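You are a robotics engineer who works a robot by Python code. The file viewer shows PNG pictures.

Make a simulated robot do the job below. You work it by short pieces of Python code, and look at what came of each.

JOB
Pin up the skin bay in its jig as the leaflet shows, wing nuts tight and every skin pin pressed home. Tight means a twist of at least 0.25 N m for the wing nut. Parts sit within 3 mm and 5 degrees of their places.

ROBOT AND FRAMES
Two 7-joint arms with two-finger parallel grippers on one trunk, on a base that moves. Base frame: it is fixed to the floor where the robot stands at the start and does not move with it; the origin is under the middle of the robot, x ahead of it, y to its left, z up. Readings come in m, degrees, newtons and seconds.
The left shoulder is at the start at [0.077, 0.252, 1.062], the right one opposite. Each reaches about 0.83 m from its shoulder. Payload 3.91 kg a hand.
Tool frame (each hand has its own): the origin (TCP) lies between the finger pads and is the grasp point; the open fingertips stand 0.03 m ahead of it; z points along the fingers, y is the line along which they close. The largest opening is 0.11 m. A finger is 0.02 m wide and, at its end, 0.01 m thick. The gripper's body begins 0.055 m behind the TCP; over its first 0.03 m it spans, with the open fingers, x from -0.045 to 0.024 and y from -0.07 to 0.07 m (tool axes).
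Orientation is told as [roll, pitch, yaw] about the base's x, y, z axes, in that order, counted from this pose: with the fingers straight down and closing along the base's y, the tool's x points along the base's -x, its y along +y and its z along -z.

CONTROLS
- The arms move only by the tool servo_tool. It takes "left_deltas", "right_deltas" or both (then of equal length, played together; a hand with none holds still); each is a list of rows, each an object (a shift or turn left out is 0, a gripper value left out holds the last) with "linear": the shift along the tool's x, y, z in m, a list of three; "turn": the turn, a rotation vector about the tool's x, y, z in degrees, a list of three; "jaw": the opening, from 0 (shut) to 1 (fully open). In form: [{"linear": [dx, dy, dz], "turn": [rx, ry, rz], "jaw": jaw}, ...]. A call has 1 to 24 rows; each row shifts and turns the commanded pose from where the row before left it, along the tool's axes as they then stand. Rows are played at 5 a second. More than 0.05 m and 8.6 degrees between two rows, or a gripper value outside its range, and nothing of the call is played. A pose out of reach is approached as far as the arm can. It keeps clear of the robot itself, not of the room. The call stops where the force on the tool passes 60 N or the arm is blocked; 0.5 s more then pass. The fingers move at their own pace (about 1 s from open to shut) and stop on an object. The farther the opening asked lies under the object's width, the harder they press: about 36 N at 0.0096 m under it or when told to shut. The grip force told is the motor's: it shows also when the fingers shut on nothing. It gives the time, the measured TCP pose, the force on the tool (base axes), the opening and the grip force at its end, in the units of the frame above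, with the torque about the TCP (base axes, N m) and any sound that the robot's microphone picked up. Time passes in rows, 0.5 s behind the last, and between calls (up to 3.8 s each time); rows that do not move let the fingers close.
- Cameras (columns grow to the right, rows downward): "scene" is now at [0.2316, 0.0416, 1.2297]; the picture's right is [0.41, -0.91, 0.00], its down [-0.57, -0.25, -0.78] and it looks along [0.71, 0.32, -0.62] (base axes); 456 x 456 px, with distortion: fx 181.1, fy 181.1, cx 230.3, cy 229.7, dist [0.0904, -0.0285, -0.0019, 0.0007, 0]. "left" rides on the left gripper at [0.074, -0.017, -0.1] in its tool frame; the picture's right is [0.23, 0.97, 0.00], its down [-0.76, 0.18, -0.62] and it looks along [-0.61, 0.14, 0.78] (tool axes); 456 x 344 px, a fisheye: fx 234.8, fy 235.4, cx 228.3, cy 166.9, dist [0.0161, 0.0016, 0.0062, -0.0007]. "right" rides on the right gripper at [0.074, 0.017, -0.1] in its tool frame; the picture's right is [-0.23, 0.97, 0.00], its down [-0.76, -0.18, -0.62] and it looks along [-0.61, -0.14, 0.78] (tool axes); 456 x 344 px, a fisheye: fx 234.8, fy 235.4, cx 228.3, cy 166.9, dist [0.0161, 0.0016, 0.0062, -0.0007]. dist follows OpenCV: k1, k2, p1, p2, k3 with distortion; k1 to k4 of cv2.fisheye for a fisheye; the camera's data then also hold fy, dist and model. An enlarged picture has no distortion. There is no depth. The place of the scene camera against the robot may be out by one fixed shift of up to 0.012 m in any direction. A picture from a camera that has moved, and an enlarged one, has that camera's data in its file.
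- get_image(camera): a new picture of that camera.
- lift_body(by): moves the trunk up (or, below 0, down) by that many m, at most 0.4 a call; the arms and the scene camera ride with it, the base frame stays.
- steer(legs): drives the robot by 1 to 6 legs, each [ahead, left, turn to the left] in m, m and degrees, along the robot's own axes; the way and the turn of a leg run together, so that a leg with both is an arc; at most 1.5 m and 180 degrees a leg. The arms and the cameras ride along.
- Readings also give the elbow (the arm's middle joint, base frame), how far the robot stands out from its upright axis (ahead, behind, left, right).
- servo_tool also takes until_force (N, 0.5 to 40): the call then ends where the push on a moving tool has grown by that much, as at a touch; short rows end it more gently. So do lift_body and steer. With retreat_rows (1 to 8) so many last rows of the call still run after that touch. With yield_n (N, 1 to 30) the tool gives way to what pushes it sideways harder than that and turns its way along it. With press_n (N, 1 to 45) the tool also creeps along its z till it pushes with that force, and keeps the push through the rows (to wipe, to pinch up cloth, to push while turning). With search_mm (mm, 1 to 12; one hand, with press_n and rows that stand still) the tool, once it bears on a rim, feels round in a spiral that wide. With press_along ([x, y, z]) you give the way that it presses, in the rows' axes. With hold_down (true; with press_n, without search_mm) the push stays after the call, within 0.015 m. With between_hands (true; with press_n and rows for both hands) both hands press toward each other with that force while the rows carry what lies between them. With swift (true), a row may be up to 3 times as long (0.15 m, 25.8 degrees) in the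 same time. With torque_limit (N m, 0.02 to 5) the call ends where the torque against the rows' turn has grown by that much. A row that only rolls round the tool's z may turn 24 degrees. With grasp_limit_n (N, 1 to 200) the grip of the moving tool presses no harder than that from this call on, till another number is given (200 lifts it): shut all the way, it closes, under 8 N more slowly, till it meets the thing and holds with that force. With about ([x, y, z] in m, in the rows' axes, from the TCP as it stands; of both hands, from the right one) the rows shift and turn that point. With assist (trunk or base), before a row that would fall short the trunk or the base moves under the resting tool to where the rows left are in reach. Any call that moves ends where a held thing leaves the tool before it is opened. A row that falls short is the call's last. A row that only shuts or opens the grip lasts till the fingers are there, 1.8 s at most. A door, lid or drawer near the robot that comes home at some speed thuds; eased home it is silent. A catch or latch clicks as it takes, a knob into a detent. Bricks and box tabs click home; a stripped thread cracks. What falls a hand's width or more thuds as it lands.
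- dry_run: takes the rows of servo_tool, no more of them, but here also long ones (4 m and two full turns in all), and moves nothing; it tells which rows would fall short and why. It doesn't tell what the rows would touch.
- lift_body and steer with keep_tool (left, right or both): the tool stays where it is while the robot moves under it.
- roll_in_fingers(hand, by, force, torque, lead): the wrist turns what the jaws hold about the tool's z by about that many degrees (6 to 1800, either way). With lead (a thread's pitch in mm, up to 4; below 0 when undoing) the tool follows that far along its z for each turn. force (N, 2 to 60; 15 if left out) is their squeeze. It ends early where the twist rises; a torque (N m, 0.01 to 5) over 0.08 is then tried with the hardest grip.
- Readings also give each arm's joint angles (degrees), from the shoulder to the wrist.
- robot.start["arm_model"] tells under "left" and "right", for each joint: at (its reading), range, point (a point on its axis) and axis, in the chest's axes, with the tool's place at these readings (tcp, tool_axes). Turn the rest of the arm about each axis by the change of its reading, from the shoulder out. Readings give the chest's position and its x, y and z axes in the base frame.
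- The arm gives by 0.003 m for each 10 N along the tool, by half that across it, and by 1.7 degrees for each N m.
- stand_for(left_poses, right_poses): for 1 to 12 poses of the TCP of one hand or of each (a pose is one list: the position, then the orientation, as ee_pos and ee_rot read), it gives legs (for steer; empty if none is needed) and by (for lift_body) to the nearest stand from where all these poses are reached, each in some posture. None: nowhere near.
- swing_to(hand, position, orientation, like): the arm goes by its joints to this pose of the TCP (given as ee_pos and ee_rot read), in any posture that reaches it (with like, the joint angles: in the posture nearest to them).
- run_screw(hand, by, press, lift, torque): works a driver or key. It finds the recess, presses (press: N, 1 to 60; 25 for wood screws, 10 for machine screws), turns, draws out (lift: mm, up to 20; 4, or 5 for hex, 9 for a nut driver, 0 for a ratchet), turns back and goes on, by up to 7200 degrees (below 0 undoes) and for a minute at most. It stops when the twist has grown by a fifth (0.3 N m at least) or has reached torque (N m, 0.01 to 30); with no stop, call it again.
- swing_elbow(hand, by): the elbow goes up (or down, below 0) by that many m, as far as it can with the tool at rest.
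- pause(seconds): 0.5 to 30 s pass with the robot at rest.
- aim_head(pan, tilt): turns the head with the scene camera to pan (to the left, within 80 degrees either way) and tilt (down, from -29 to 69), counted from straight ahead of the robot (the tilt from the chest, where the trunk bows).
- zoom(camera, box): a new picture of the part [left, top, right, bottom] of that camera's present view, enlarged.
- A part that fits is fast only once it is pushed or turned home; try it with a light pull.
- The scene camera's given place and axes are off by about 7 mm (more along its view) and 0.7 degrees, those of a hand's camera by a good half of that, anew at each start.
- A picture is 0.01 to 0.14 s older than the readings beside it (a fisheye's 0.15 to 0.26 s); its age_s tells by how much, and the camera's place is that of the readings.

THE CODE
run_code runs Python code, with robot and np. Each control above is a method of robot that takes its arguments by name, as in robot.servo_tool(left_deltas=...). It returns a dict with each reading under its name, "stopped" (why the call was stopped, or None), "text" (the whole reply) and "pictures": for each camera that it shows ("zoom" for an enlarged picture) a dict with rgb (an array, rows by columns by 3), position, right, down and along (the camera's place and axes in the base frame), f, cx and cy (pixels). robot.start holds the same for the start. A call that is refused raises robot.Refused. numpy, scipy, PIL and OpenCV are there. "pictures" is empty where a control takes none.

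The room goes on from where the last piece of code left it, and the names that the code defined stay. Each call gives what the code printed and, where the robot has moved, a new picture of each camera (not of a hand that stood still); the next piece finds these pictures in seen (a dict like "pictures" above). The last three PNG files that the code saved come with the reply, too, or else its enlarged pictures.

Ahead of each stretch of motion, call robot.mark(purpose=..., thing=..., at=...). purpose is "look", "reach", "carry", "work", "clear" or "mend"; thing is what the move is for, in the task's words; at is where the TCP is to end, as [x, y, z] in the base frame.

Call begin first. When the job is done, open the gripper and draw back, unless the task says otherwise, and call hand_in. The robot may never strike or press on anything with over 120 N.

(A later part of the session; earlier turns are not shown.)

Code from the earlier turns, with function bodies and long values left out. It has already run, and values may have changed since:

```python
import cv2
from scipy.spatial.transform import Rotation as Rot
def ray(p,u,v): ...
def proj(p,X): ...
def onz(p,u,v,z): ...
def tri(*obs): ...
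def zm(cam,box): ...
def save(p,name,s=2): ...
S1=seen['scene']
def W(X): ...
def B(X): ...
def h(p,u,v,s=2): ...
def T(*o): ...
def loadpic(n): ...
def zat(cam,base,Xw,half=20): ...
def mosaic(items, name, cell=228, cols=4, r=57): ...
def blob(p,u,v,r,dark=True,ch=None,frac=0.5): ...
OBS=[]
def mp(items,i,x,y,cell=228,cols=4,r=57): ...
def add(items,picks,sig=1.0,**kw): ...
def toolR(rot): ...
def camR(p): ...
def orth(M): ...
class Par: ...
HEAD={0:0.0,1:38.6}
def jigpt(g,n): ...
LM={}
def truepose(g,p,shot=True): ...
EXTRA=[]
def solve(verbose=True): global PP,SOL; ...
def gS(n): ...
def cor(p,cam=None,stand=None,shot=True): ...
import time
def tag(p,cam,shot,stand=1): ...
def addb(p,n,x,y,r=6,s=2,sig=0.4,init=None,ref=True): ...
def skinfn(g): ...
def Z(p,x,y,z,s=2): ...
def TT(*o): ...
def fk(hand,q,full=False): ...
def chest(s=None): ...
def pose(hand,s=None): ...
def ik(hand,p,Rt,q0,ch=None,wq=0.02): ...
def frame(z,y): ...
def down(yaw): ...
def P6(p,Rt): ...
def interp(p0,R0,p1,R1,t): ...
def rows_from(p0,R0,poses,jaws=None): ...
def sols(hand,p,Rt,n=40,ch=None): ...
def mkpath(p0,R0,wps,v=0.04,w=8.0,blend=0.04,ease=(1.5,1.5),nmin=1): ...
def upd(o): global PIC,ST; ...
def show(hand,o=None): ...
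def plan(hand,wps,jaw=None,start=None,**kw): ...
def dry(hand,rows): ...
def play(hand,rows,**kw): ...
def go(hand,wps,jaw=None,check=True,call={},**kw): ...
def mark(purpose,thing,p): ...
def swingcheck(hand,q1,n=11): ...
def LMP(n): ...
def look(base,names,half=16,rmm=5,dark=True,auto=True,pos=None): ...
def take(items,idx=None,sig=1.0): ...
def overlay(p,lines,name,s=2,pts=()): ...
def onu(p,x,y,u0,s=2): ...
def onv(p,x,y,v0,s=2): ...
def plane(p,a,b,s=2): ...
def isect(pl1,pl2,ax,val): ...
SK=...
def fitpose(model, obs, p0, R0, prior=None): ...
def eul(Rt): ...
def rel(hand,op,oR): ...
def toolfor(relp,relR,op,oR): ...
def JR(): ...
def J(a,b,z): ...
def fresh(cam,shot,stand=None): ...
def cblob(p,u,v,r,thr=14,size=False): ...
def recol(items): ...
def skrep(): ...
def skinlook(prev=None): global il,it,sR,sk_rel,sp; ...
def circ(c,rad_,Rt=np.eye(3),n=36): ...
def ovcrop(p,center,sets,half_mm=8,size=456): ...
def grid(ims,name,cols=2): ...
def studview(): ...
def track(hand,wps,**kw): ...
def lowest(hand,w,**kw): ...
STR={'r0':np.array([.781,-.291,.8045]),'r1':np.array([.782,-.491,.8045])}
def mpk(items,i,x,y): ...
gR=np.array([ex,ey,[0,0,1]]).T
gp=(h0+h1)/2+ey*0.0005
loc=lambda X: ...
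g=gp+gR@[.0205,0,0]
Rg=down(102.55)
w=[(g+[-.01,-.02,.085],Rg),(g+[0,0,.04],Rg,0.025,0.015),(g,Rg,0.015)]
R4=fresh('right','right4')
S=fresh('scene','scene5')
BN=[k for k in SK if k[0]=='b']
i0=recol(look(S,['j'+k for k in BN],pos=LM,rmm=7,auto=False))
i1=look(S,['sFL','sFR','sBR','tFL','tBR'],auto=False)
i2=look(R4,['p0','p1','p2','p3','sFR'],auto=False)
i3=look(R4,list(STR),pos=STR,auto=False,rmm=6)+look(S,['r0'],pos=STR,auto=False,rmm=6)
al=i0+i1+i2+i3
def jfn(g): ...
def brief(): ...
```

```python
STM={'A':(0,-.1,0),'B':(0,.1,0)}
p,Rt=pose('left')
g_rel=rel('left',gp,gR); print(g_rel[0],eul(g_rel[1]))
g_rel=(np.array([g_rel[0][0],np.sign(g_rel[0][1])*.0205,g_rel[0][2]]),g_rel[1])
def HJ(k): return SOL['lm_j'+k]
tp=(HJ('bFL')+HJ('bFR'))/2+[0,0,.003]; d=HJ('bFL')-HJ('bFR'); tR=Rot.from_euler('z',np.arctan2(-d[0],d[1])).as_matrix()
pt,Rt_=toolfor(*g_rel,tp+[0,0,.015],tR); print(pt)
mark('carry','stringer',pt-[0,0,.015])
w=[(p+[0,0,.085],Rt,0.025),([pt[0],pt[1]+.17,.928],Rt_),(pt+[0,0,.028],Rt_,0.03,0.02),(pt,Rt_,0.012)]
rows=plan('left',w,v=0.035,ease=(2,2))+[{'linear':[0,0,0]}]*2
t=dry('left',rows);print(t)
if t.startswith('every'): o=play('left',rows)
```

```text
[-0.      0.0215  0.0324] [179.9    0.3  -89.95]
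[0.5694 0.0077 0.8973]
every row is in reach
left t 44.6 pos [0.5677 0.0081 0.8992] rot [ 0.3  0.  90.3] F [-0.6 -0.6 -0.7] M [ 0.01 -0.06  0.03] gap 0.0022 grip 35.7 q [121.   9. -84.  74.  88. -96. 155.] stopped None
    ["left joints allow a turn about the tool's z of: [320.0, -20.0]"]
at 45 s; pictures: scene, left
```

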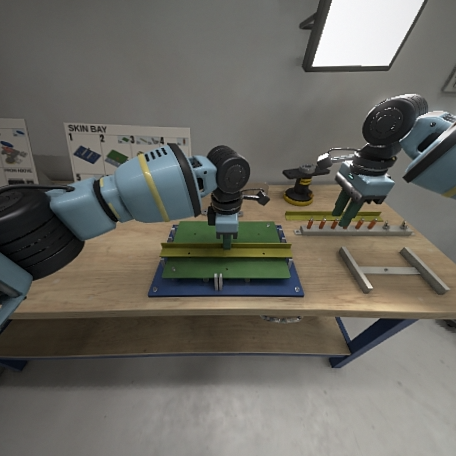

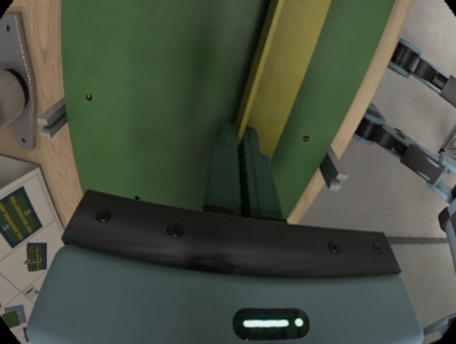

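```python
S=fresh('scene','scene6');L=fresh('left','left6')
p,Rt=pose('left'); gp_=p+Rt@g_rel[0]; gR_=Rt@g_rel[1]
STM.update({'cA':(-.0095,-.174,0),'cB':(-.0095,.174,0),'wA':(.019,-.174,.019),'wB':(.019,.174,.019)})
pos={k:gp_+gR_@m for k,m in STM.items()}
ia=recol(look(S,['A','B'],pos=pos,rmm=6,auto=False))+look(S,['cA','cB','wA','wB'],pos=pos,rmm=6,auto=False)
ib=recol(look(S,['jbFM','jbBR','jbBL'],rmm=6,auto=False))+recol(look(L,['jbFM','jbBM'],rmm=6,auto=False))+look(S,['sFL','sFR'],auto=False)
al=ia+ib;mosaic(al,'a.png')
```

```text
at 45 s; pictures: a.png
```

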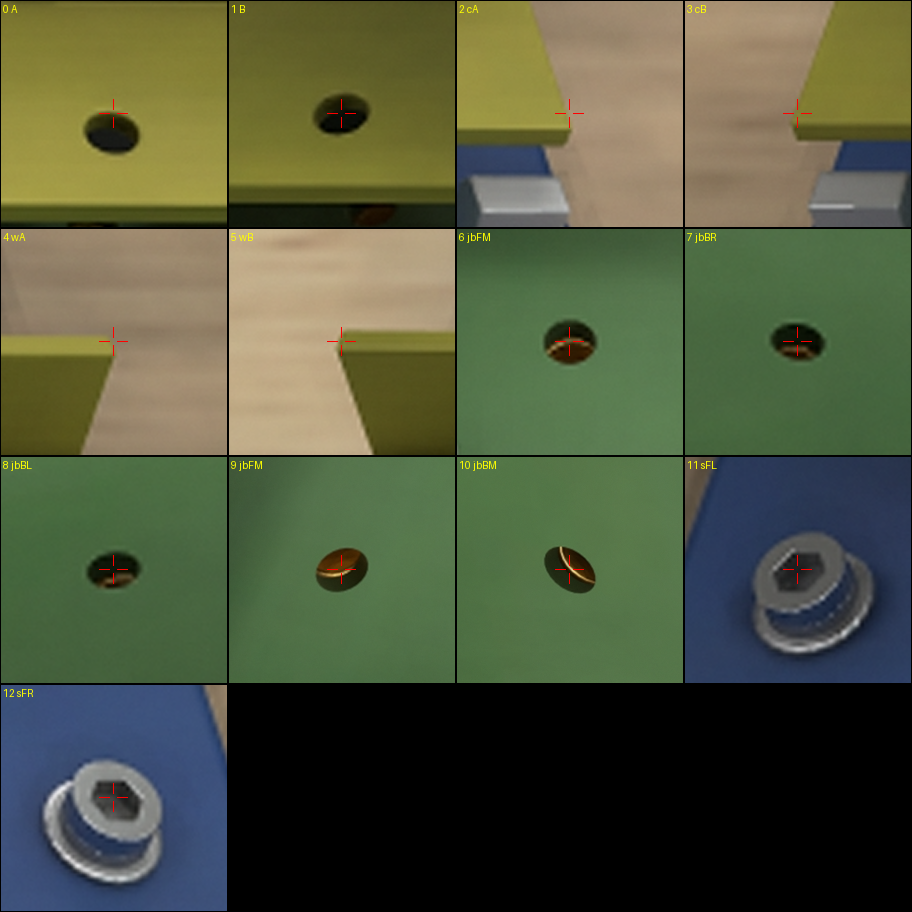

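```python
take(ib,range(5)); add(al,{11:(799,572),12:(117,801)})
solve(False); print({k:SOL[k] for k in ('cam_left','cam_right','jig','z','shot_left6','shot_scene6')})
ob=[mpk(al,0,111.5,133),ia[1][:4],mpk(al,2,571,129),mpk(al,3,792,124),mpk(al,4,115,355),mpk(al,5,337,350)]
a,b,e=fitpose(STM,ob,gp_,gR_,prior=[2,2,1,5,8,10]);print(a,eul(b),e,'pred',gp_,eul(gR_))
a2,b2,e=fitpose(STM,ob[:2],gp_,gR_,prior=[2,2,.7,3,5,10]);print(a2,eul(b2),e)
for k,hh in (('A','bFR'),('B','bFL')): print(k,np.round((a+b@STM[k]-HJ(hh))*1000,1),np.round((a2+b2@STM[k]-HJ(hh))*1000,1))
# web top edges in the left camera
lz=tag(zm('left',[225,0,345,135]),'left','left6')
overlay(lz,[(a+b@[x,-.09,z],a+b@[x,0,z],(255,0,0),40) for x,z in ((.019,.019),(.022,.019),(.019,0),(-.0095,0))],'a.png')
```

```text
{'cam_left': array([-0.0053, -0.0028, -0.0034,  0.0001,  0.0021, -0.0004]), 'cam_right': array([ 0.0014,  0.001 ,  0.0037,  0.0015, -0.0037, -0.0013]), 'jig': array([0.5943, 0.0081, 0.0049]), 'z': array([0.8443, 0.8176, 0.8571]), 'shot_left6': array([ 0.0005, -0.0003, -0.0005, -0.0003, -0.0006,  0.0001]), 'shot_scene6': array([ 0.0002,  0.0002, -0.0002, -0.0002,  0.0004,  0.0001])}
[0.5456 0.0086 0.8664] [-0.03 -0.25  0.22] [0.37 0.45 0.17 0.2  0.03 0.04] pred [0.547  0.008  0.8669] [-0.1  -0.    0.25]
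[0.5467 0.0087 0.8654] [-0.09 -0.    0.13] [0.11 0.1 ]
A [-3.   0.7 19.2] [-2.1  0.7 18.3]
B [-2.7  0.7 19.1] [-1.5  0.7 17.9]
at 45 s; pictures: a.png
```

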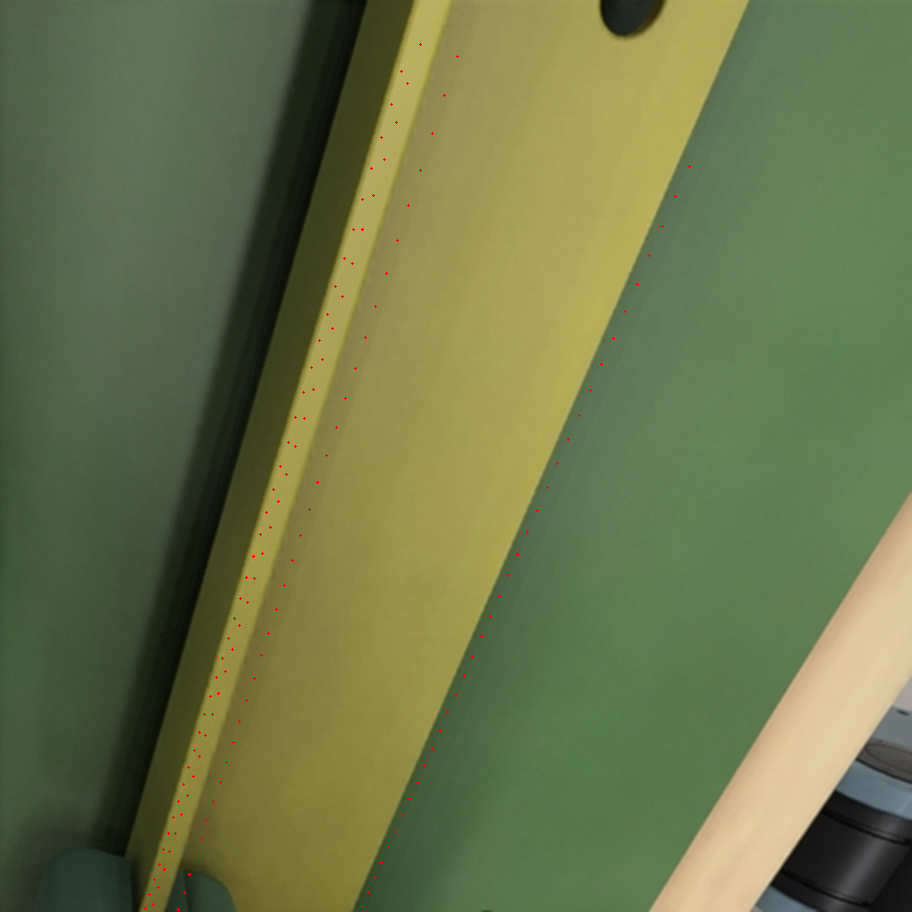

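```python
gp_,gR_=a2,b2; g_rel=rel('left',gp_,gR_)
tp=(HJ('bFL')+HJ('bFR'))/2+[0,0,.003]; d=HJ('bFL')-HJ('bFR'); tR=Rot.from_euler('z',np.arctan2(-d[0],d[1])).as_matrix()
pt,Rt_=toolfor(*g_rel,tp,tR); p,Rt=pose('left'); print(pt-p)
o=go('left',[([pt[0],pt[1],p[2]-.003],Rt_,0.003),(pt+[0,0,.003],Rt_,0.004),(pt+[0,0,-.0008],Rt_,0.0015)],blend=0.001,check=False,call=dict(until_force=3))
```

```text
[ 0.0018 -0.0007 -0.0151]
left t 46.9 pos [0.5688 0.0085 0.8841] rot [ 0.2 -0.  90.3] F [-0.3 -1.  -0.7] M [ 0.   -0.03  0.01] gap 0.0022 grip 35.5 q [120.   9. -84.  73.  86. -94. 155.] stopped stopped in row 8 (left hand): the force on the tool changed by as much as was asked; the commanded pose now lies on the row's line, as far along as the tool got
    ["left joints allow a turn about the tool's z of: [320.0, -20.0]", "stopped in row 8 (left hand): the force on the tool changed by as much as was asked; the commanded pose now lies on the row's line, as far along as the tool got"]
at 47 s; pictures: scene, left
```

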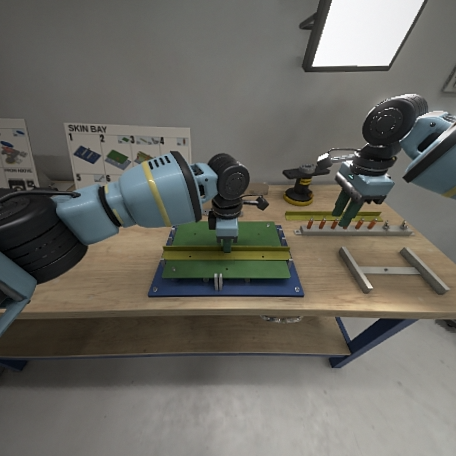

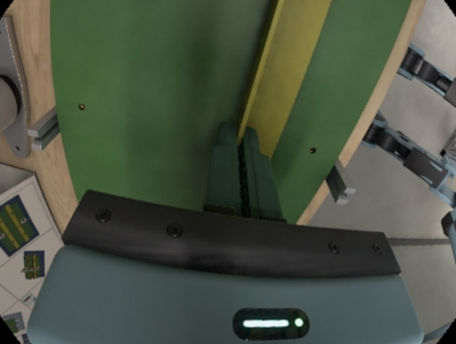

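```python
def ellfit(p,c,rad_,Rt=np.eye(3),span=0.0012,n=48):
    # refine the centre of a circular rim of known radius in a level plane by edge strength
    cp_=cor(p); a=cv2.GaussianBlur(np.asarray(p['rgb']).astype(np.float32),(0,0),0.8)
    from scipy.ndimage import map_coordinates as mc
    def samp(X):
        uv=proj(cp_,B(X)); return np.stack([mc(a[:,:,k],[uv[:,1],uv[:,0]],order=1,mode='nearest') for k in range(3)],1)
    def score(cc):
        return np.mean(np.minimum(np.linalg.norm(samp(circ(cc,rad_+.00025,Rt,n))-samp(circ(cc,rad_-.00025,Rt,n)),axis=1),70))
    c=np.array(c,float)
    for step,k in ((span/3,6),(span/12,4),(span/40,4)):
        c=max((c+Rt@[i*step,j*step,0] for i in range(-k,k+1) for j in range(-k,k+1)),key=score)
    return c,score(c)
def holecheck(base,names,dz=.003,r_=.0027):
    ims=[];out={}
    for n in names:
        X=HJ(n)+[0,0,dz]; p=tag(zat(base['cam'],cor(base),X,12),base['cam'],base['shot'],base['stand'])
        c,s=ellfit(p,X,r_); out[n]=c; print(n,'offset mm',np.round((c-X)*1000,2),'score %.0f'%s)
        ims.append(ovcrop(p,X,[(circ(X,r_),(255,0,0)),(circ(c,r_),(0,255,255))],6))
    return out,ims
S=fresh('scene','scene6');print(S['position']-ia[0][0]['position'])
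oc,ims=holecheck(S,['bFL','bFR']); _,ims2=holecheck(S,['bFM','bBR'],0)
grid(ims+ims2,'a.png')
```

```text
[-0.0001 -0.0001  0.    ]
bFL offset mm [0.17 0.1  0.  ] score 57
bFR offset mm [0.04 0.16 0.  ] score 70
bFM offset mm [0.17 0.   0.  ] score 69
bBR offset mm [0.13 0.1  0.  ] score 59
at 47 s; pictures: a.png
```

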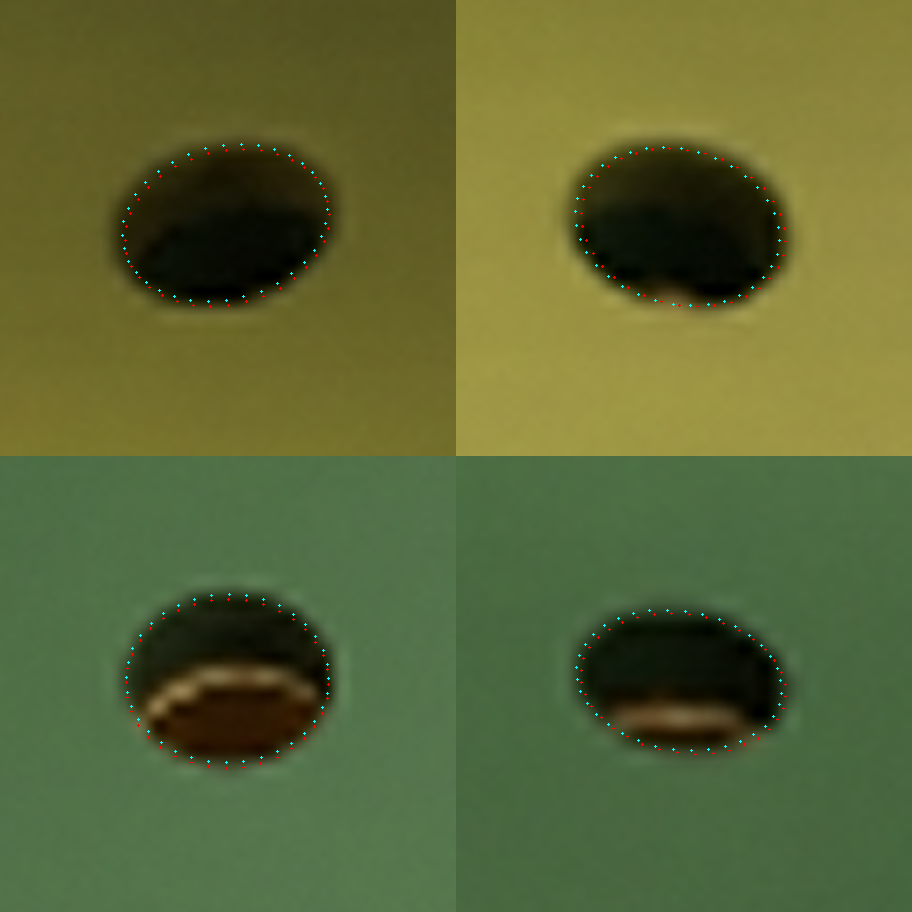

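```python
kl=tag(zm('left',[340,20,456,200]),'left','x');save(kl,'a.png')
kr=tag(zm('right',[0,0,110,110]),'right','right4');save(kr,'b.png')
print(W(cor(kl)['position']),W(cor(kr)['position']))
```

```text
[ 0.5921 -0.0682  0.9856] [ 0.6174 -0.2094  1.0668]
at 47 s; pictures: a.png, b.png
```

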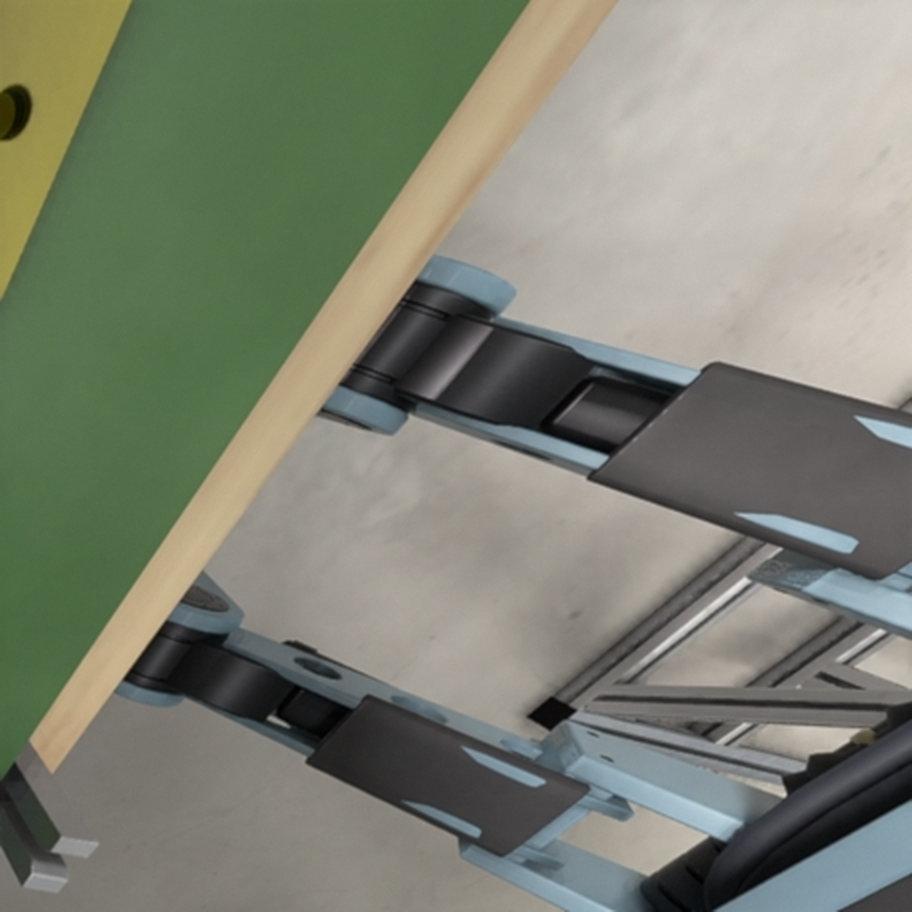

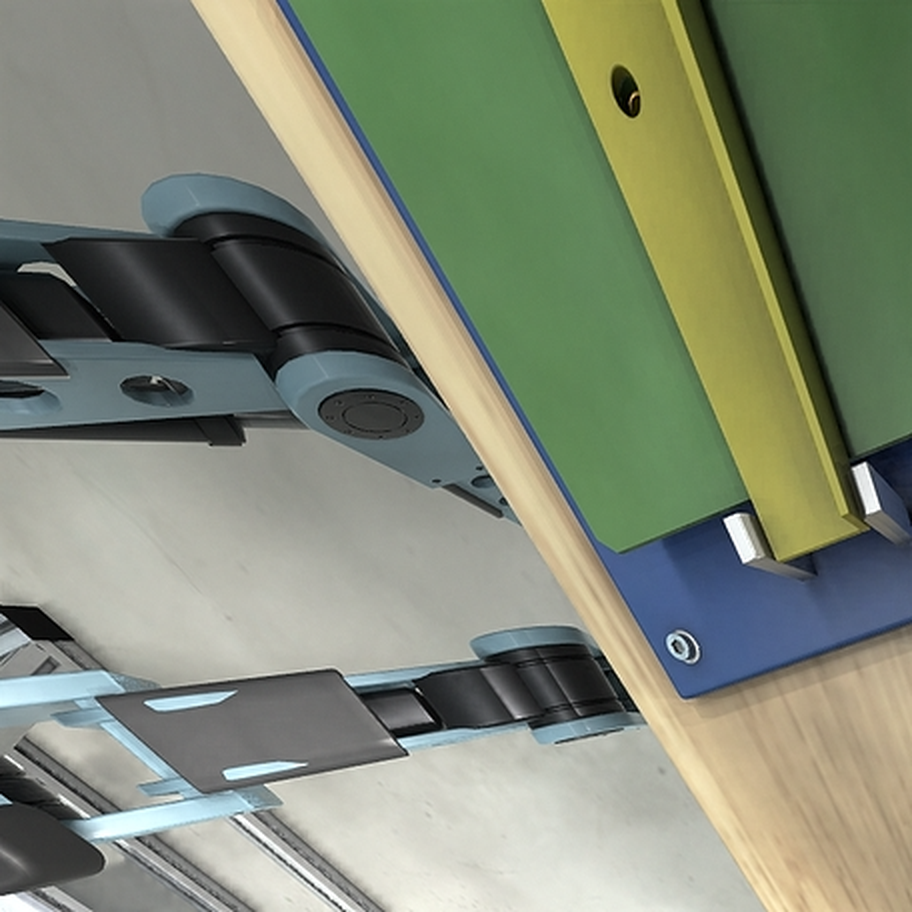

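```python
print(TT((kl,717,364),(kr,410,754)),TT((kl,588,477),(kr,337,670)),TT((kl,200,598),(kr,370,413)),TT((kl,315,668),(kr,157,390)))
print(TT((kl,548,713),(kr,35,622)),Z(kl,548,713,0.04))
p,Rt=pose('left')
mark('clear','stringer',[.40,.38,1.0])
o=play('left',[{'linear':[0,0,0],'jaw':0.016/0.11}])
w=[(p+[0,0,.06],Rt,0.025,0.02),([.49,.2,.98],down(70)),([.40,.38,1.0],down(45))]
o=go('left',w,ease=(2,2))
S=fresh('scene','scene6');oc,ims=holecheck(S,['bFL','bFR']); _,ims2=holecheck(S,['bFM','bBR'],0)
```

```text
(array([ 0.0249, -0.1405,  0.5511]), [0.0025, 0.0025]) (array([ 0.0259, -0.0773,  0.5474]), [0.001, 0.001]) (array([0.1186, 0.0685, 0.4486]), [0.0051, 0.0051]) (array([0.0207, 0.0898, 0.4949]), [0.0003, 0.0003])
(array([-1.0472,  0.2365, -0.0189]), [0.0006, 0.0006]) [-0.952  0.219  0.04 ]
left t 47.4 pos [0.5687 0.0084 0.8841] rot [ 0.2 -0.  90.3] F [-1.1 -0.  -0.2] M [-0.02 -0.01 -0.02] gap 0.0163 grip 0.1 q [120.   9. -84.  73.  86. -94. 155.] stopped None
    ["left joints allow a turn about the tool's z of: [320.0, -20.0]"]
left t 50.8 pos [0.3996 0.3802 1.0023] rot [ 0.1  0.1 44.9] F [-0.2  1.   0. ] M [ 0.03 -0.03  0.01] gap 0.0163 grip 0.0 q [ 127.   77.  -71.  121.  104. -110.   92.] stopped None
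    ["left joints allow a turn about the tool's z of: [260.0, -80.0]"]
bFL offset mm [0.1 0.1 0. ] score 70
bFR offset mm [0.01 0.13 0.  ] score 70
bFM offset mm [ 0.1 -0.1  0. ] score 68
bBR offset mm [0.13 0.06 0.  ] score 62
at 51 s; pictures: scene, left, 328_zoom.png, 329_zoom.png, 330_zoom.png
```

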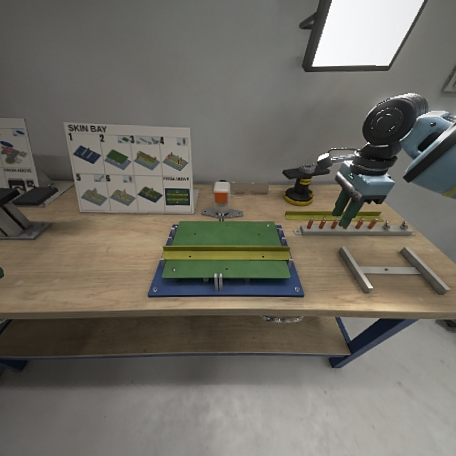

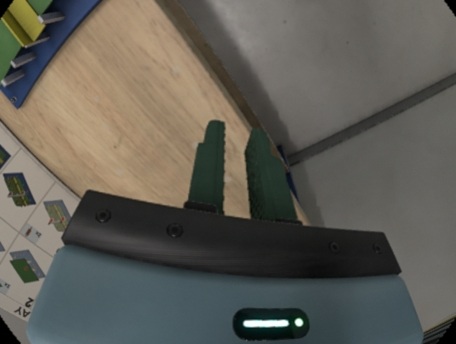

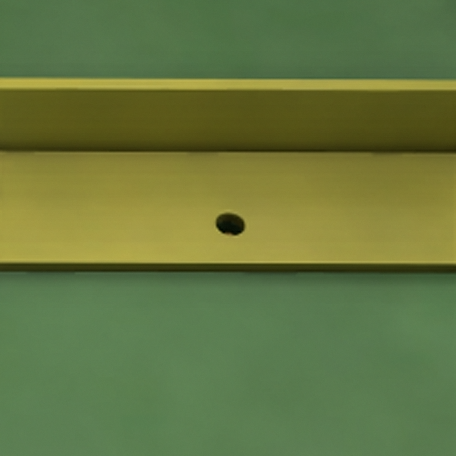

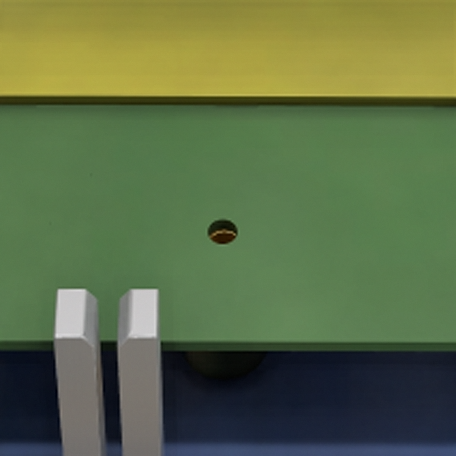

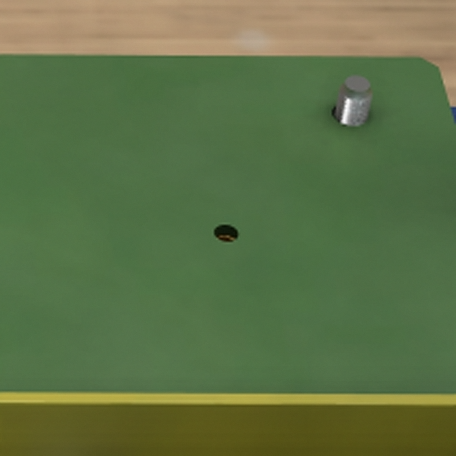

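```python
cp,cR=chest()
poses={'strR':([.801,-.392,.837],-90),'strR up':([.79,-.38,.93],-90),'strPlace':([.620,.008,.884],90),'nut2':([.704,-.56,.86],0),'nut2up':([.69,-.55,.93],0),'pin0':([.702,-.271,.87],0),'FL':([.507,.143,.89],0),'FLup':([.507,.143,.94],0),'BR':([.683,-.127,.89],0),'bBL':([.64,.108,.93],0),'bFL':([.548,.108,.93],0),'bFM':([.509,.008,.93],90)}
for du,dv in ((.17,0),(.18,-.04)):
    print(du,dv)
    for k,(p_,y) in poses.items():
        q,e,el=ik('right',p_,down(y),[118,25,-75,85,85,-100,40-y],(cp+[du,dv,0],cR)); print('  ',k,np.round(q),round(e,1),np.round(el,2))
o=robot.stand_for(right_poses=[P6(p_,down(y)) for p_,y in poses.values()]);print(o['text'])
```

```text
0.17 0
   strR [112.  45. -77.  65.  81. -92. 109.] 0.0 [ 0.5  -0.47  1.02]
   strR up [ 120.   45.  -75.   69.   83. -102.  113.] 0.0 [ 0.5  -0.47  1.06]
   strPlace [ 113.   12.  -78.  101.   83. -101.   -3.] 0.0 [ 0.58 -0.29  1.02]
   nut2 [111.  68. -76.  73.  85. -92.   4.] 0.0 [ 0.4  -0.55  1.04]
   nut2up [ 117.   70.  -73.   78.   86. -102.    7.] 0.0 [ 0.39 -0.56  1.06]
   pin0 [111.  49. -76. 101.  84. -97.  50.] 0.0 [ 0.48 -0.49  1.02]
   FL [ 114.  -12.  -81.   96.   83. -102.  106.] 0.0 [ 0.56 -0.16  1.02]
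   FLup [ 121.  -12.  -78.   95.   90. -102.  107.] 0.0 [ 0.57 -0.15  1.06]
   BR [ 114.   31.  -76.  101.   84. -101.   69.] 0.0 [ 0.55 -0.4   1.03]
   bBL [ 120.   -6.  -77.   78.   85. -102.   83.] 0.0 [ 0.57 -0.19  1.06]
   bFL [ 119.   -5.  -78.   96.   89. -102.  101.] 0.0 [ 0.58 -0.19  1.05]
   bFM [ 120.   11.  -78.  120.   94. -101.   19.] 0.0 [ 0.58 -0.29  1.06]
0.18 -0.04
   strR [111.  44. -77.  72.  81. -92. 117.] 0.0 [ 0.51 -0.5   1.02]
   strR up [ 119.   44.  -74.   75.   84. -102.  120.] 0.0 [ 0.51 -0.51  1.06]
   strPlace [ 114.    5.  -79.   96.   83. -101.   -0.] 0.0 [ 0.59 -0.29  1.02]
   nut2 [110.  70. -76.  82.  86. -92.  12.] 0.0 [ 0.4  -0.59  1.04]
   nut2up [ 116.   71.  -73.   87.   87. -102.   15.] 0.0 [ 0.39 -0.6   1.06]
   pin0 [111.  45. -76. 103.  84. -98.  56.] 0.0 [ 0.51 -0.51  1.02]
   FL [ 114.  -19.  -81.   88.   82. -101.  106.] 0.0 [ 0.56 -0.16  1.03]
   FLup [ 121.  -20.  -78.   87.   89. -102.  106.] 0.0 [ 0.56 -0.15  1.07]
   BR [ 114.   25.  -77.  100.   84. -101.   73.] 0.0 [ 0.57 -0.41  1.03]
   bBL [ 121.  -13.  -78.   71.   84. -101.   83.] 0.0 [ 0.57 -0.19  1.06]
   bFL [ 120.  -12.  -78.   89.   87. -102.  101.] 0.0 [ 0.58 -0.19  1.06]
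   bFM [ 120.    3.  -78.  115.   93. -101.   21.] 0.0 [ 0.59 -0.28  1.06]
legs: [[0.225, 0.0, 0.0], [0.0, 0.0, 15.0]]
by: 0.0
at 51 s; pictures: scene
```

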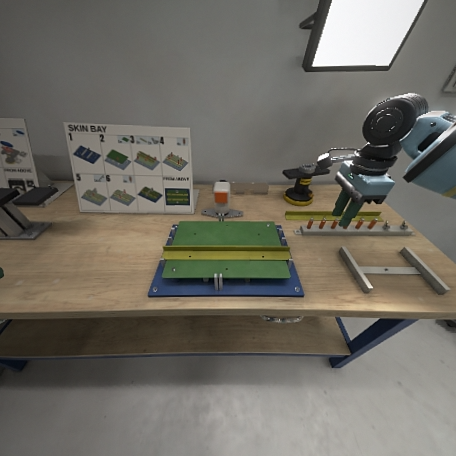

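```python
ps=dict(poses); ps.pop('pin0');ps.pop('strR up');ps['frame']=([.961,-.047,.87],-90);ps['frameup']=([.95,-.08,.98],-90)
o=robot.stand_for(right_poses=[P6(p_,down(y)) for p_,y in ps.values()]);print(o['text'])
def chat(du,dv,th):
    Rz=Rot.from_euler('z',th,degrees=True).as_matrix(); return Rz@cp+[du,dv,0],Rz@cR
for st_ in ((.225,0,15),(.235,0,22),(.25,0,25)):
    print(st_)
    for k,(p_,y) in ps.items():
        q,e,el=ik('right',p_,down(y),[118,25,-75,85,85,-100,40-y],chat(*st_)); print('  ',k,np.round(q),round(e,1),np.round(el,2),'robot frame',np.round(Rot.from_euler('z',-st_[2],degrees=True).apply(np.array(p_)-[st_[0],st_[1],0]),2))
```

```text
legs: [[0.3, -0.075, 0.0], [0.0, 0.0, 30.0]]
by: 0.1
(0.225, 0, 15)
   strR [108.  82. -80.  97.  88. -86. 120.] 0.0 [ 0.52 -0.52  1.05] robot frame [ 0.45 -0.53  0.84]
   strPlace [ 112.   31.  -77.  126.   87. -101.   19.] 0.0 [ 0.69 -0.29  1.02] robot frame [ 0.38 -0.09  0.88]
   nut2 [115. 105. -88.  95.  91. -86.   5.] 0.0 [ 0.4  -0.56  1.07] robot frame [ 0.32 -0.66  0.86]
   nut2up [121. 106. -80.  98.  92. -99.   7.] 0.0 [ 0.39 -0.56  1.07] robot frame [ 0.31 -0.65  0.93]
   FL [ 113.   -0.  -81.  115.   86. -102.  129.] 0.0 [ 0.67 -0.11  1.02] robot frame [0.31 0.07 0.89]
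   FLup [ 123.   -0.  -79.  114.   95. -100.  130.] 0.0 [ 0.68 -0.11  1.07] robot frame [0.31 0.07 0.94]
   BR [112.  57. -75. 128.  90. -99.  85.] 0.0 [ 0.63 -0.43  1.03] robot frame [ 0.41 -0.24  0.89]
   bBL [ 119.   14.  -77.  106.   90. -103.  107.] 0.0 [ 0.7  -0.19  1.05] robot frame [ 0.43 -0.    0.93]
   bFL [ 121.    9.  -78.  118.   94. -101.  124.] 0.0 [ 0.69 -0.16  1.06] robot frame [0.34 0.02 0.93]
   bFM [125.  21. -79. 139. 100. -96.  44.] 0.0 [ 0.7  -0.23  1.08] robot frame [ 0.28 -0.07  0.93]
   frame [118.  17. -78.  40.  80. -94. 127.] 0.0 [ 0.7  -0.21  1.05] robot frame [ 0.7  -0.24  0.87]
   frameup [ 127.   23.  -76.   46.   82. -104.  128.] 0.0 [ 0.7  -0.24  1.1 ] robot frame [ 0.68 -0.26  0.98]
(0.235, 0, 22)
   strR [111.  96. -86. 104.  89. -83. 120.] 0.0 [ 0.52 -0.52  1.07] robot frame [ 0.38 -0.58  0.84]
   strPlace [ 111.   39.  -77.  134.   88. -100.   26.] 0.0 [ 0.72 -0.28  1.02] robot frame [ 0.36 -0.14  0.88]
   nut2 [119. 118. -91.  98.  91. -86.   2.] 0.0 [ 0.4  -0.54  1.07] robot frame [ 0.23 -0.69  0.86]
   nut2up [ 125.  119.  -81.  101.   91. -101.    4.] 0.0 [ 0.39 -0.54  1.06] robot frame [ 0.22 -0.68  0.93]
   FL [ 113.    5.  -80.  122.   87. -102.  137.] 0.0 [ 0.71 -0.08  1.02] robot frame [0.31 0.03 0.89]
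   FLup [124.   5. -79. 121.  97. -98. 138.] 0.0 [ 0.71 -0.08  1.08] robot frame [0.31 0.03 0.94]
   BR [112.  69. -75. 137.  91. -96.  89.] 0.0 [ 0.65 -0.43  1.05] robot frame [ 0.37 -0.29  0.89]
   bBL [ 119.   22.  -76.  114.   92. -103.  114.] 0.0 [ 0.73 -0.18  1.05] robot frame [ 0.42 -0.05  0.93]
   bFL [ 122.   15.  -79.  125.   96. -100.  132.] 0.0 [ 0.73 -0.14  1.07] robot frame [ 0.33 -0.02  0.93]
   bFM [129.  26. -82. 144. 104. -92.  51.] 8.7 [ 0.73 -0.2   1.11] robot frame [ 0.26 -0.1   0.93]
   frame [115.  35. -76.  61.  80. -96. 137.] 0.0 [ 0.73 -0.25  1.04] robot frame [ 0.66 -0.32  0.87]
   frameup [ 125.   39.  -74.   65.   84. -107.  137.] 0.0 [ 0.73 -0.28  1.08] robot frame [ 0.63 -0.34  0.98]
(0.25, 0, 25)
   strR [113. 104. -89. 108.  90. -82. 120.] 0.0 [ 0.52 -0.52  1.07] robot frame [ 0.33 -0.59  0.84]
   strPlace [ 112.   42.  -77.  139.   89. -100.   31.] 0.0 [ 0.75 -0.27  1.02] robot frame [ 0.34 -0.15  0.88]
   nut2 [121. 125. -92. 100.  90. -87.  -0.] 0.0 [ 0.4  -0.53  1.07] robot frame [ 0.17 -0.7   0.86]
   nut2up [ 126.  126.  -82.  103.   90. -102.    2.] 0.0 [ 0.39 -0.53  1.06] robot frame [ 0.17 -0.68  0.93]
   FL [ 113.    6.  -81.  125.   88. -102.  143.] 0.0 [ 0.73 -0.06  1.02] robot frame [0.29 0.02 0.89]
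   FLup [125.   7. -80. 124.  99. -97. 143.] 0.0 [ 0.73 -0.06  1.09] robot frame [0.29 0.02 0.94]
   BR [113.  75. -76. 142.  92. -95.  92.] 0.0 [ 0.66 -0.43  1.05] robot frame [ 0.34 -0.3   0.89]
   bBL [ 119.   25.  -77.  119.   94. -102.  119.] 0.0 [ 0.76 -0.17  1.05] robot frame [ 0.4  -0.07  0.93]
   bFL [123.  17. -79. 129.  97. -98. 137.] 0.0 [ 0.75 -0.12  1.07] robot frame [ 0.32 -0.03  0.93]
   bFM [135.  25. -85. 144. 107. -87.  54.] 24.3 [ 0.75 -0.17  1.13] robot frame [ 0.24 -0.1   0.93]
   frame [114.  43. -75.  71.  81. -96. 142.] 0.0 [ 0.75 -0.27  1.03] robot frame [ 0.62 -0.34  0.87]
   frameup [ 123.   47.  -72.   74.   85. -108.  142.] 0.0 [ 0.75 -0.29  1.08] robot frame [ 0.6  -0.37  0.98]
at 51 s; pictures: scene
```

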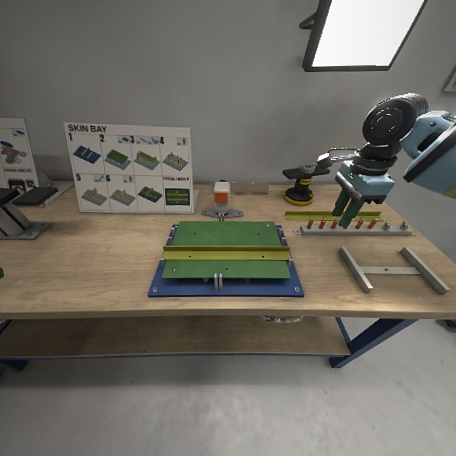

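```python
mark('reach','stringer',[.801,-.392,.837])
o=go('right',[([.655,-.36,.945],down(-90))],v=0.03)
o=upd(robot.steer(legs=[[0.23,-0.025,15]],keep_tool='right')); show('right'); show('left'); print(o['robot x, y, heading'],W(np.r_[o['robot x, y, heading'][:2],0]),o['stands out'])
o=upd(robot.aim_head(pan=-38,tilt=57)); print(o['head pan, tilt'])
```

```text
right t 52.2 pos [ 0.6575 -0.3593  0.9439] rot [  0.    0.  -89.8] F [ 0.5  0.8 -0.7] M [ 0.01 -0.01  0.05] gap 0.0299 grip 0.1 q [ 124.   36.  -78.   56.   84. -101.  108.] stopped None
    ["right joints allow a turn about the tool's z of: [60.0, -280.0]"]
right t 57.5 pos [ 0.6511 -0.3622  0.9463] rot [  0.1  -0.1 -89.9] F [ 0.7 -1.6 -0.1] M [0.02 0.03 0.01] gap 0.0299 grip 0.1 q [ 119.  101.  -72.  130.  100. -101.  134.] stopped None
left t 57.5 pos [0.5186 0.473  1.0016] rot [ 0.2  0.  59.8] F [ 0.4 -0.3  0. ] M [-0.02  0.02  0.03] gap 0.0163 grip 0.1 q [ 130.   77.  -75.  121.  104. -109.   92.] stopped None
[0.1749, 0.1495, 53.5] [0.23   0.0077 0.    ] [0.456, 0.311, 0.64, 0.652]
[-38.1, 57.0]
at 59 s; pictures: scene, right, left
```

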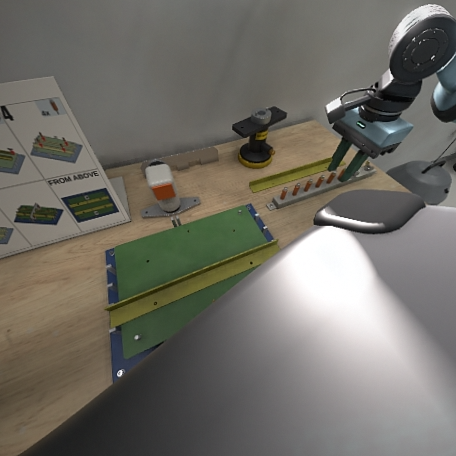

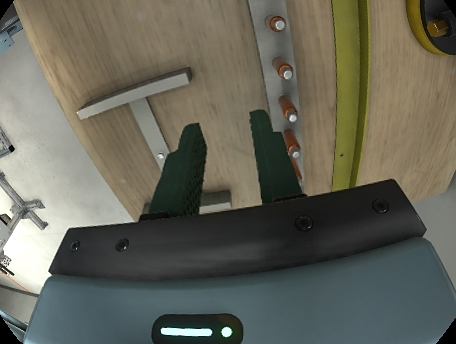

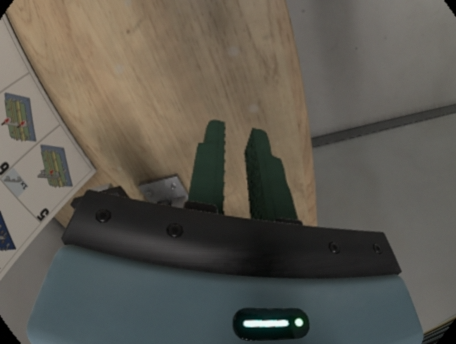

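```python
STAND=2;HEAD[2]=53.5;SOL['stand2']=np.zeros(3)
S=fresh('scene','scene7');R7=fresh('right','right7')
print(W(S['position']))
LM['uFL']=HJ('bFL')+[0,0,.003]
i0=recol(look(S,['jbBL','jbBM','jbBR'],rmm=8,auto=False))+look(S,['sFL','tFL','tBR','r0','p0','p2','p4'],auto=False,rmm=7)
i1=look(R7,['p1','p2','p3','p4','r1'],auto=False,rmm=7)
al=i0+i1;mosaic(al,'a.png')
```

```text
[0.4363 0.0073 1.2001]
at 59 s; pictures: a.png
```

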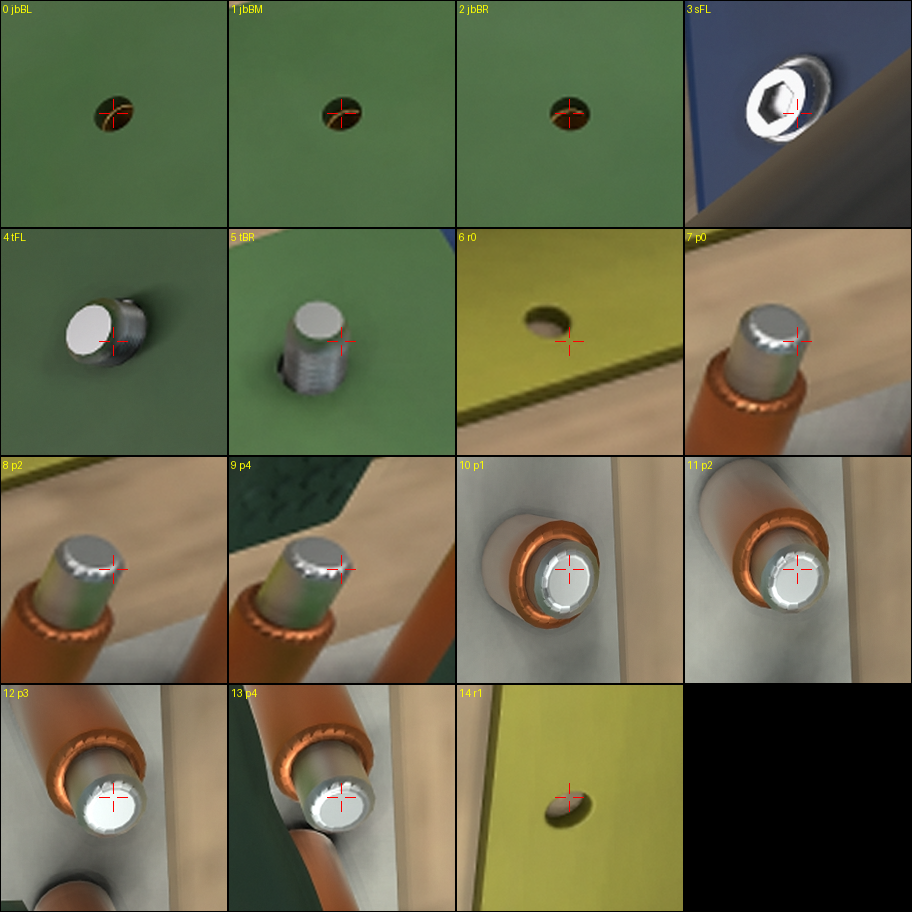

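```python
take(al,range(3))
add(al,{3:(776,103),4:(89,331),5:(319,320),6:(548,323),7:(776,322),8:(90,554),9:(318,554),10:(569,580),11:(797,580),12:(110,809),13:(339,808),14:(568,808)},sig=1.2)
t=time.time();solve(False);brief();print(time.time()-t)
s7f=tag(zm('scene',[130,125,230,225]),'scene','scene7',2);save(s7f,'a.png')
s7n=tag(zm('scene',[340,150,385,195]),'scene','scene7',2);save(s7n,'b.png')
```

```text
cam_scene [-0.0015 -0.0005 -0.0119  0.0003  0.008  -0.0106] +- [0.0017 0.0025 0.0029]
shift [-0.0013  0.0021  0.0048] +- [0.0013 0.0017 0.0035]
cam_left [-0.0052 -0.0028 -0.0035 -0.0003  0.002  -0.0005] +- [0.0003 0.0005 0.0007]
cam_right [ 0.0014  0.0008  0.0036  0.001  -0.0039 -0.0013] +- [0.0003 0.0005 0.0006]
stand0 [-0.0006  0.0001 -0.0009] +- [0.0008 0.0009 0.0014]
stand1 [ 0. -0.  0.] +- [0. 0. 0.]
stand2 [-0.0005  0.0005  0.0002] +- [0.0008 0.0011 0.0013]
jig [0.5943 0.0079 0.005 ] +- [0.0004 0.0004 0.0012]
lay [0.046  0.1    0.086  0.0001 0.12   0.18   0.088  0.1351] +- [0.0001 0.0001 0.0002]
z [0.8444 0.8177 0.8573] +- [0.0006 0.0006 0.0006]
fing [0.0097 0.0559 0.0304] +- [0.0002 0.0003 0.0007]
shot_scene1 [-0.0003  0.0002  0.0002  0.0008 -0.0005  0.0002] +- [0.0004 0.0005 0.0004]
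shot_left1 [-0.     -0.0005 -0.     -0.0002 -0.0001  0.0004] +- [0.0005 0.0005 0.0005]
shot_right1 [ 0.     -0.0003 -0.0002 -0.0004  0.0001 -0.0005] +- [0.0005 0.0005 0.0004]
shot_scene0 [-0.0001 -0.0008  0.0004 -0.0004  0.0002 -0.    ] +- [0.0006 0.0006 0.0005]
shot_left0 [ 0.0001  0.0008  0.0002  0.0009 -0.0001 -0.0003] +- [0.0006 0.0006 0.0005]
shot_right2 [-0.      0.0002  0.     -0.0006  0.0001  0.0003] +- [0.0005 0.0005 0.0005]
lm_p0 [ 0.702  -0.2709  0.8644] +- [0.0006 0.0005 0.0007]
lm_p1 [ 0.7024 -0.3112  0.8644] +- [0.0006 0.0005 0.0007]
lm_p2 [ 0.7027 -0.3512  0.8641] +- [0.0006 0.0005 0.0007]
lm_p3 [ 0.7026 -0.3911  0.8643] +- [0.0006 0.0006 0.0007]
lm_p4 [ 0.703  -0.4312  0.8641] +- [0.0007 0.0006 0.0006]
lm_p5 [ 0.7033 -0.4712  0.864 ] +- [0.0008 0.0006 0.0007]
shot_scene5 [-0.0001  0.0002 -0.      0.0003  0.0001  0.0004] +- [0.0004 0.0005 0.0004]
lm_jbFL [0.5479 0.1079 0.8474] +- [0.0005 0.0005 0.0006]
lm_jbBL [0.6401 0.1084 0.8474] +- [0.0005 0.0005 0.0006]
lm_jbFM [0.5085 0.0078 0.8474] +- [0.0004 0.0004 0.0006]
lm_jbBM [0.6805 0.0086 0.8474] +- [0.0005 0.0004 0.0006]
lm_jbFR [ 0.5489 -0.0921  0.8474] +- [0.0005 0.0004 0.0006]
lm_jbBR [ 0.6411 -0.0916  0.8474] +- [0.0005 0.0004 0.0006]
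shot_right4 [-0.0002  0.0002  0.0006 -0.      0.0005 -0.0009] +- [0.0005 0.0005 0.0004]
lm_r0 [ 0.7803 -0.2923  0.8028] +- [0.0007 0.0006 0.0009]
lm_r1 [ 0.7786 -0.4923  0.8028] +- [0.0007 0.0006 0.0008]
shot_scene6 [ 0.0001  0.0004 -0.      0.0003  0.0002  0.0005] +- [0.0005 0.0005 0.0004]
shot_left6 [ 0.0006 -0.0004 -0.0003 -0.0003 -0.0006  0.0001] +- [0.0005 0.0005 0.0004]
shot_scene7 [-0.0001 -0.0002 -0.0005 -0.0015  0.0003 -0.0008] +- [0.0006 0.0006 0.0005]
shot_right7 [ 0.0001  0.0002 -0.0003  0.0001  0.0001  0.0003] +- [0.0006 0.0006 0.0005]
15.987174272537231
at 59 s; pictures: a.png, b.png
```

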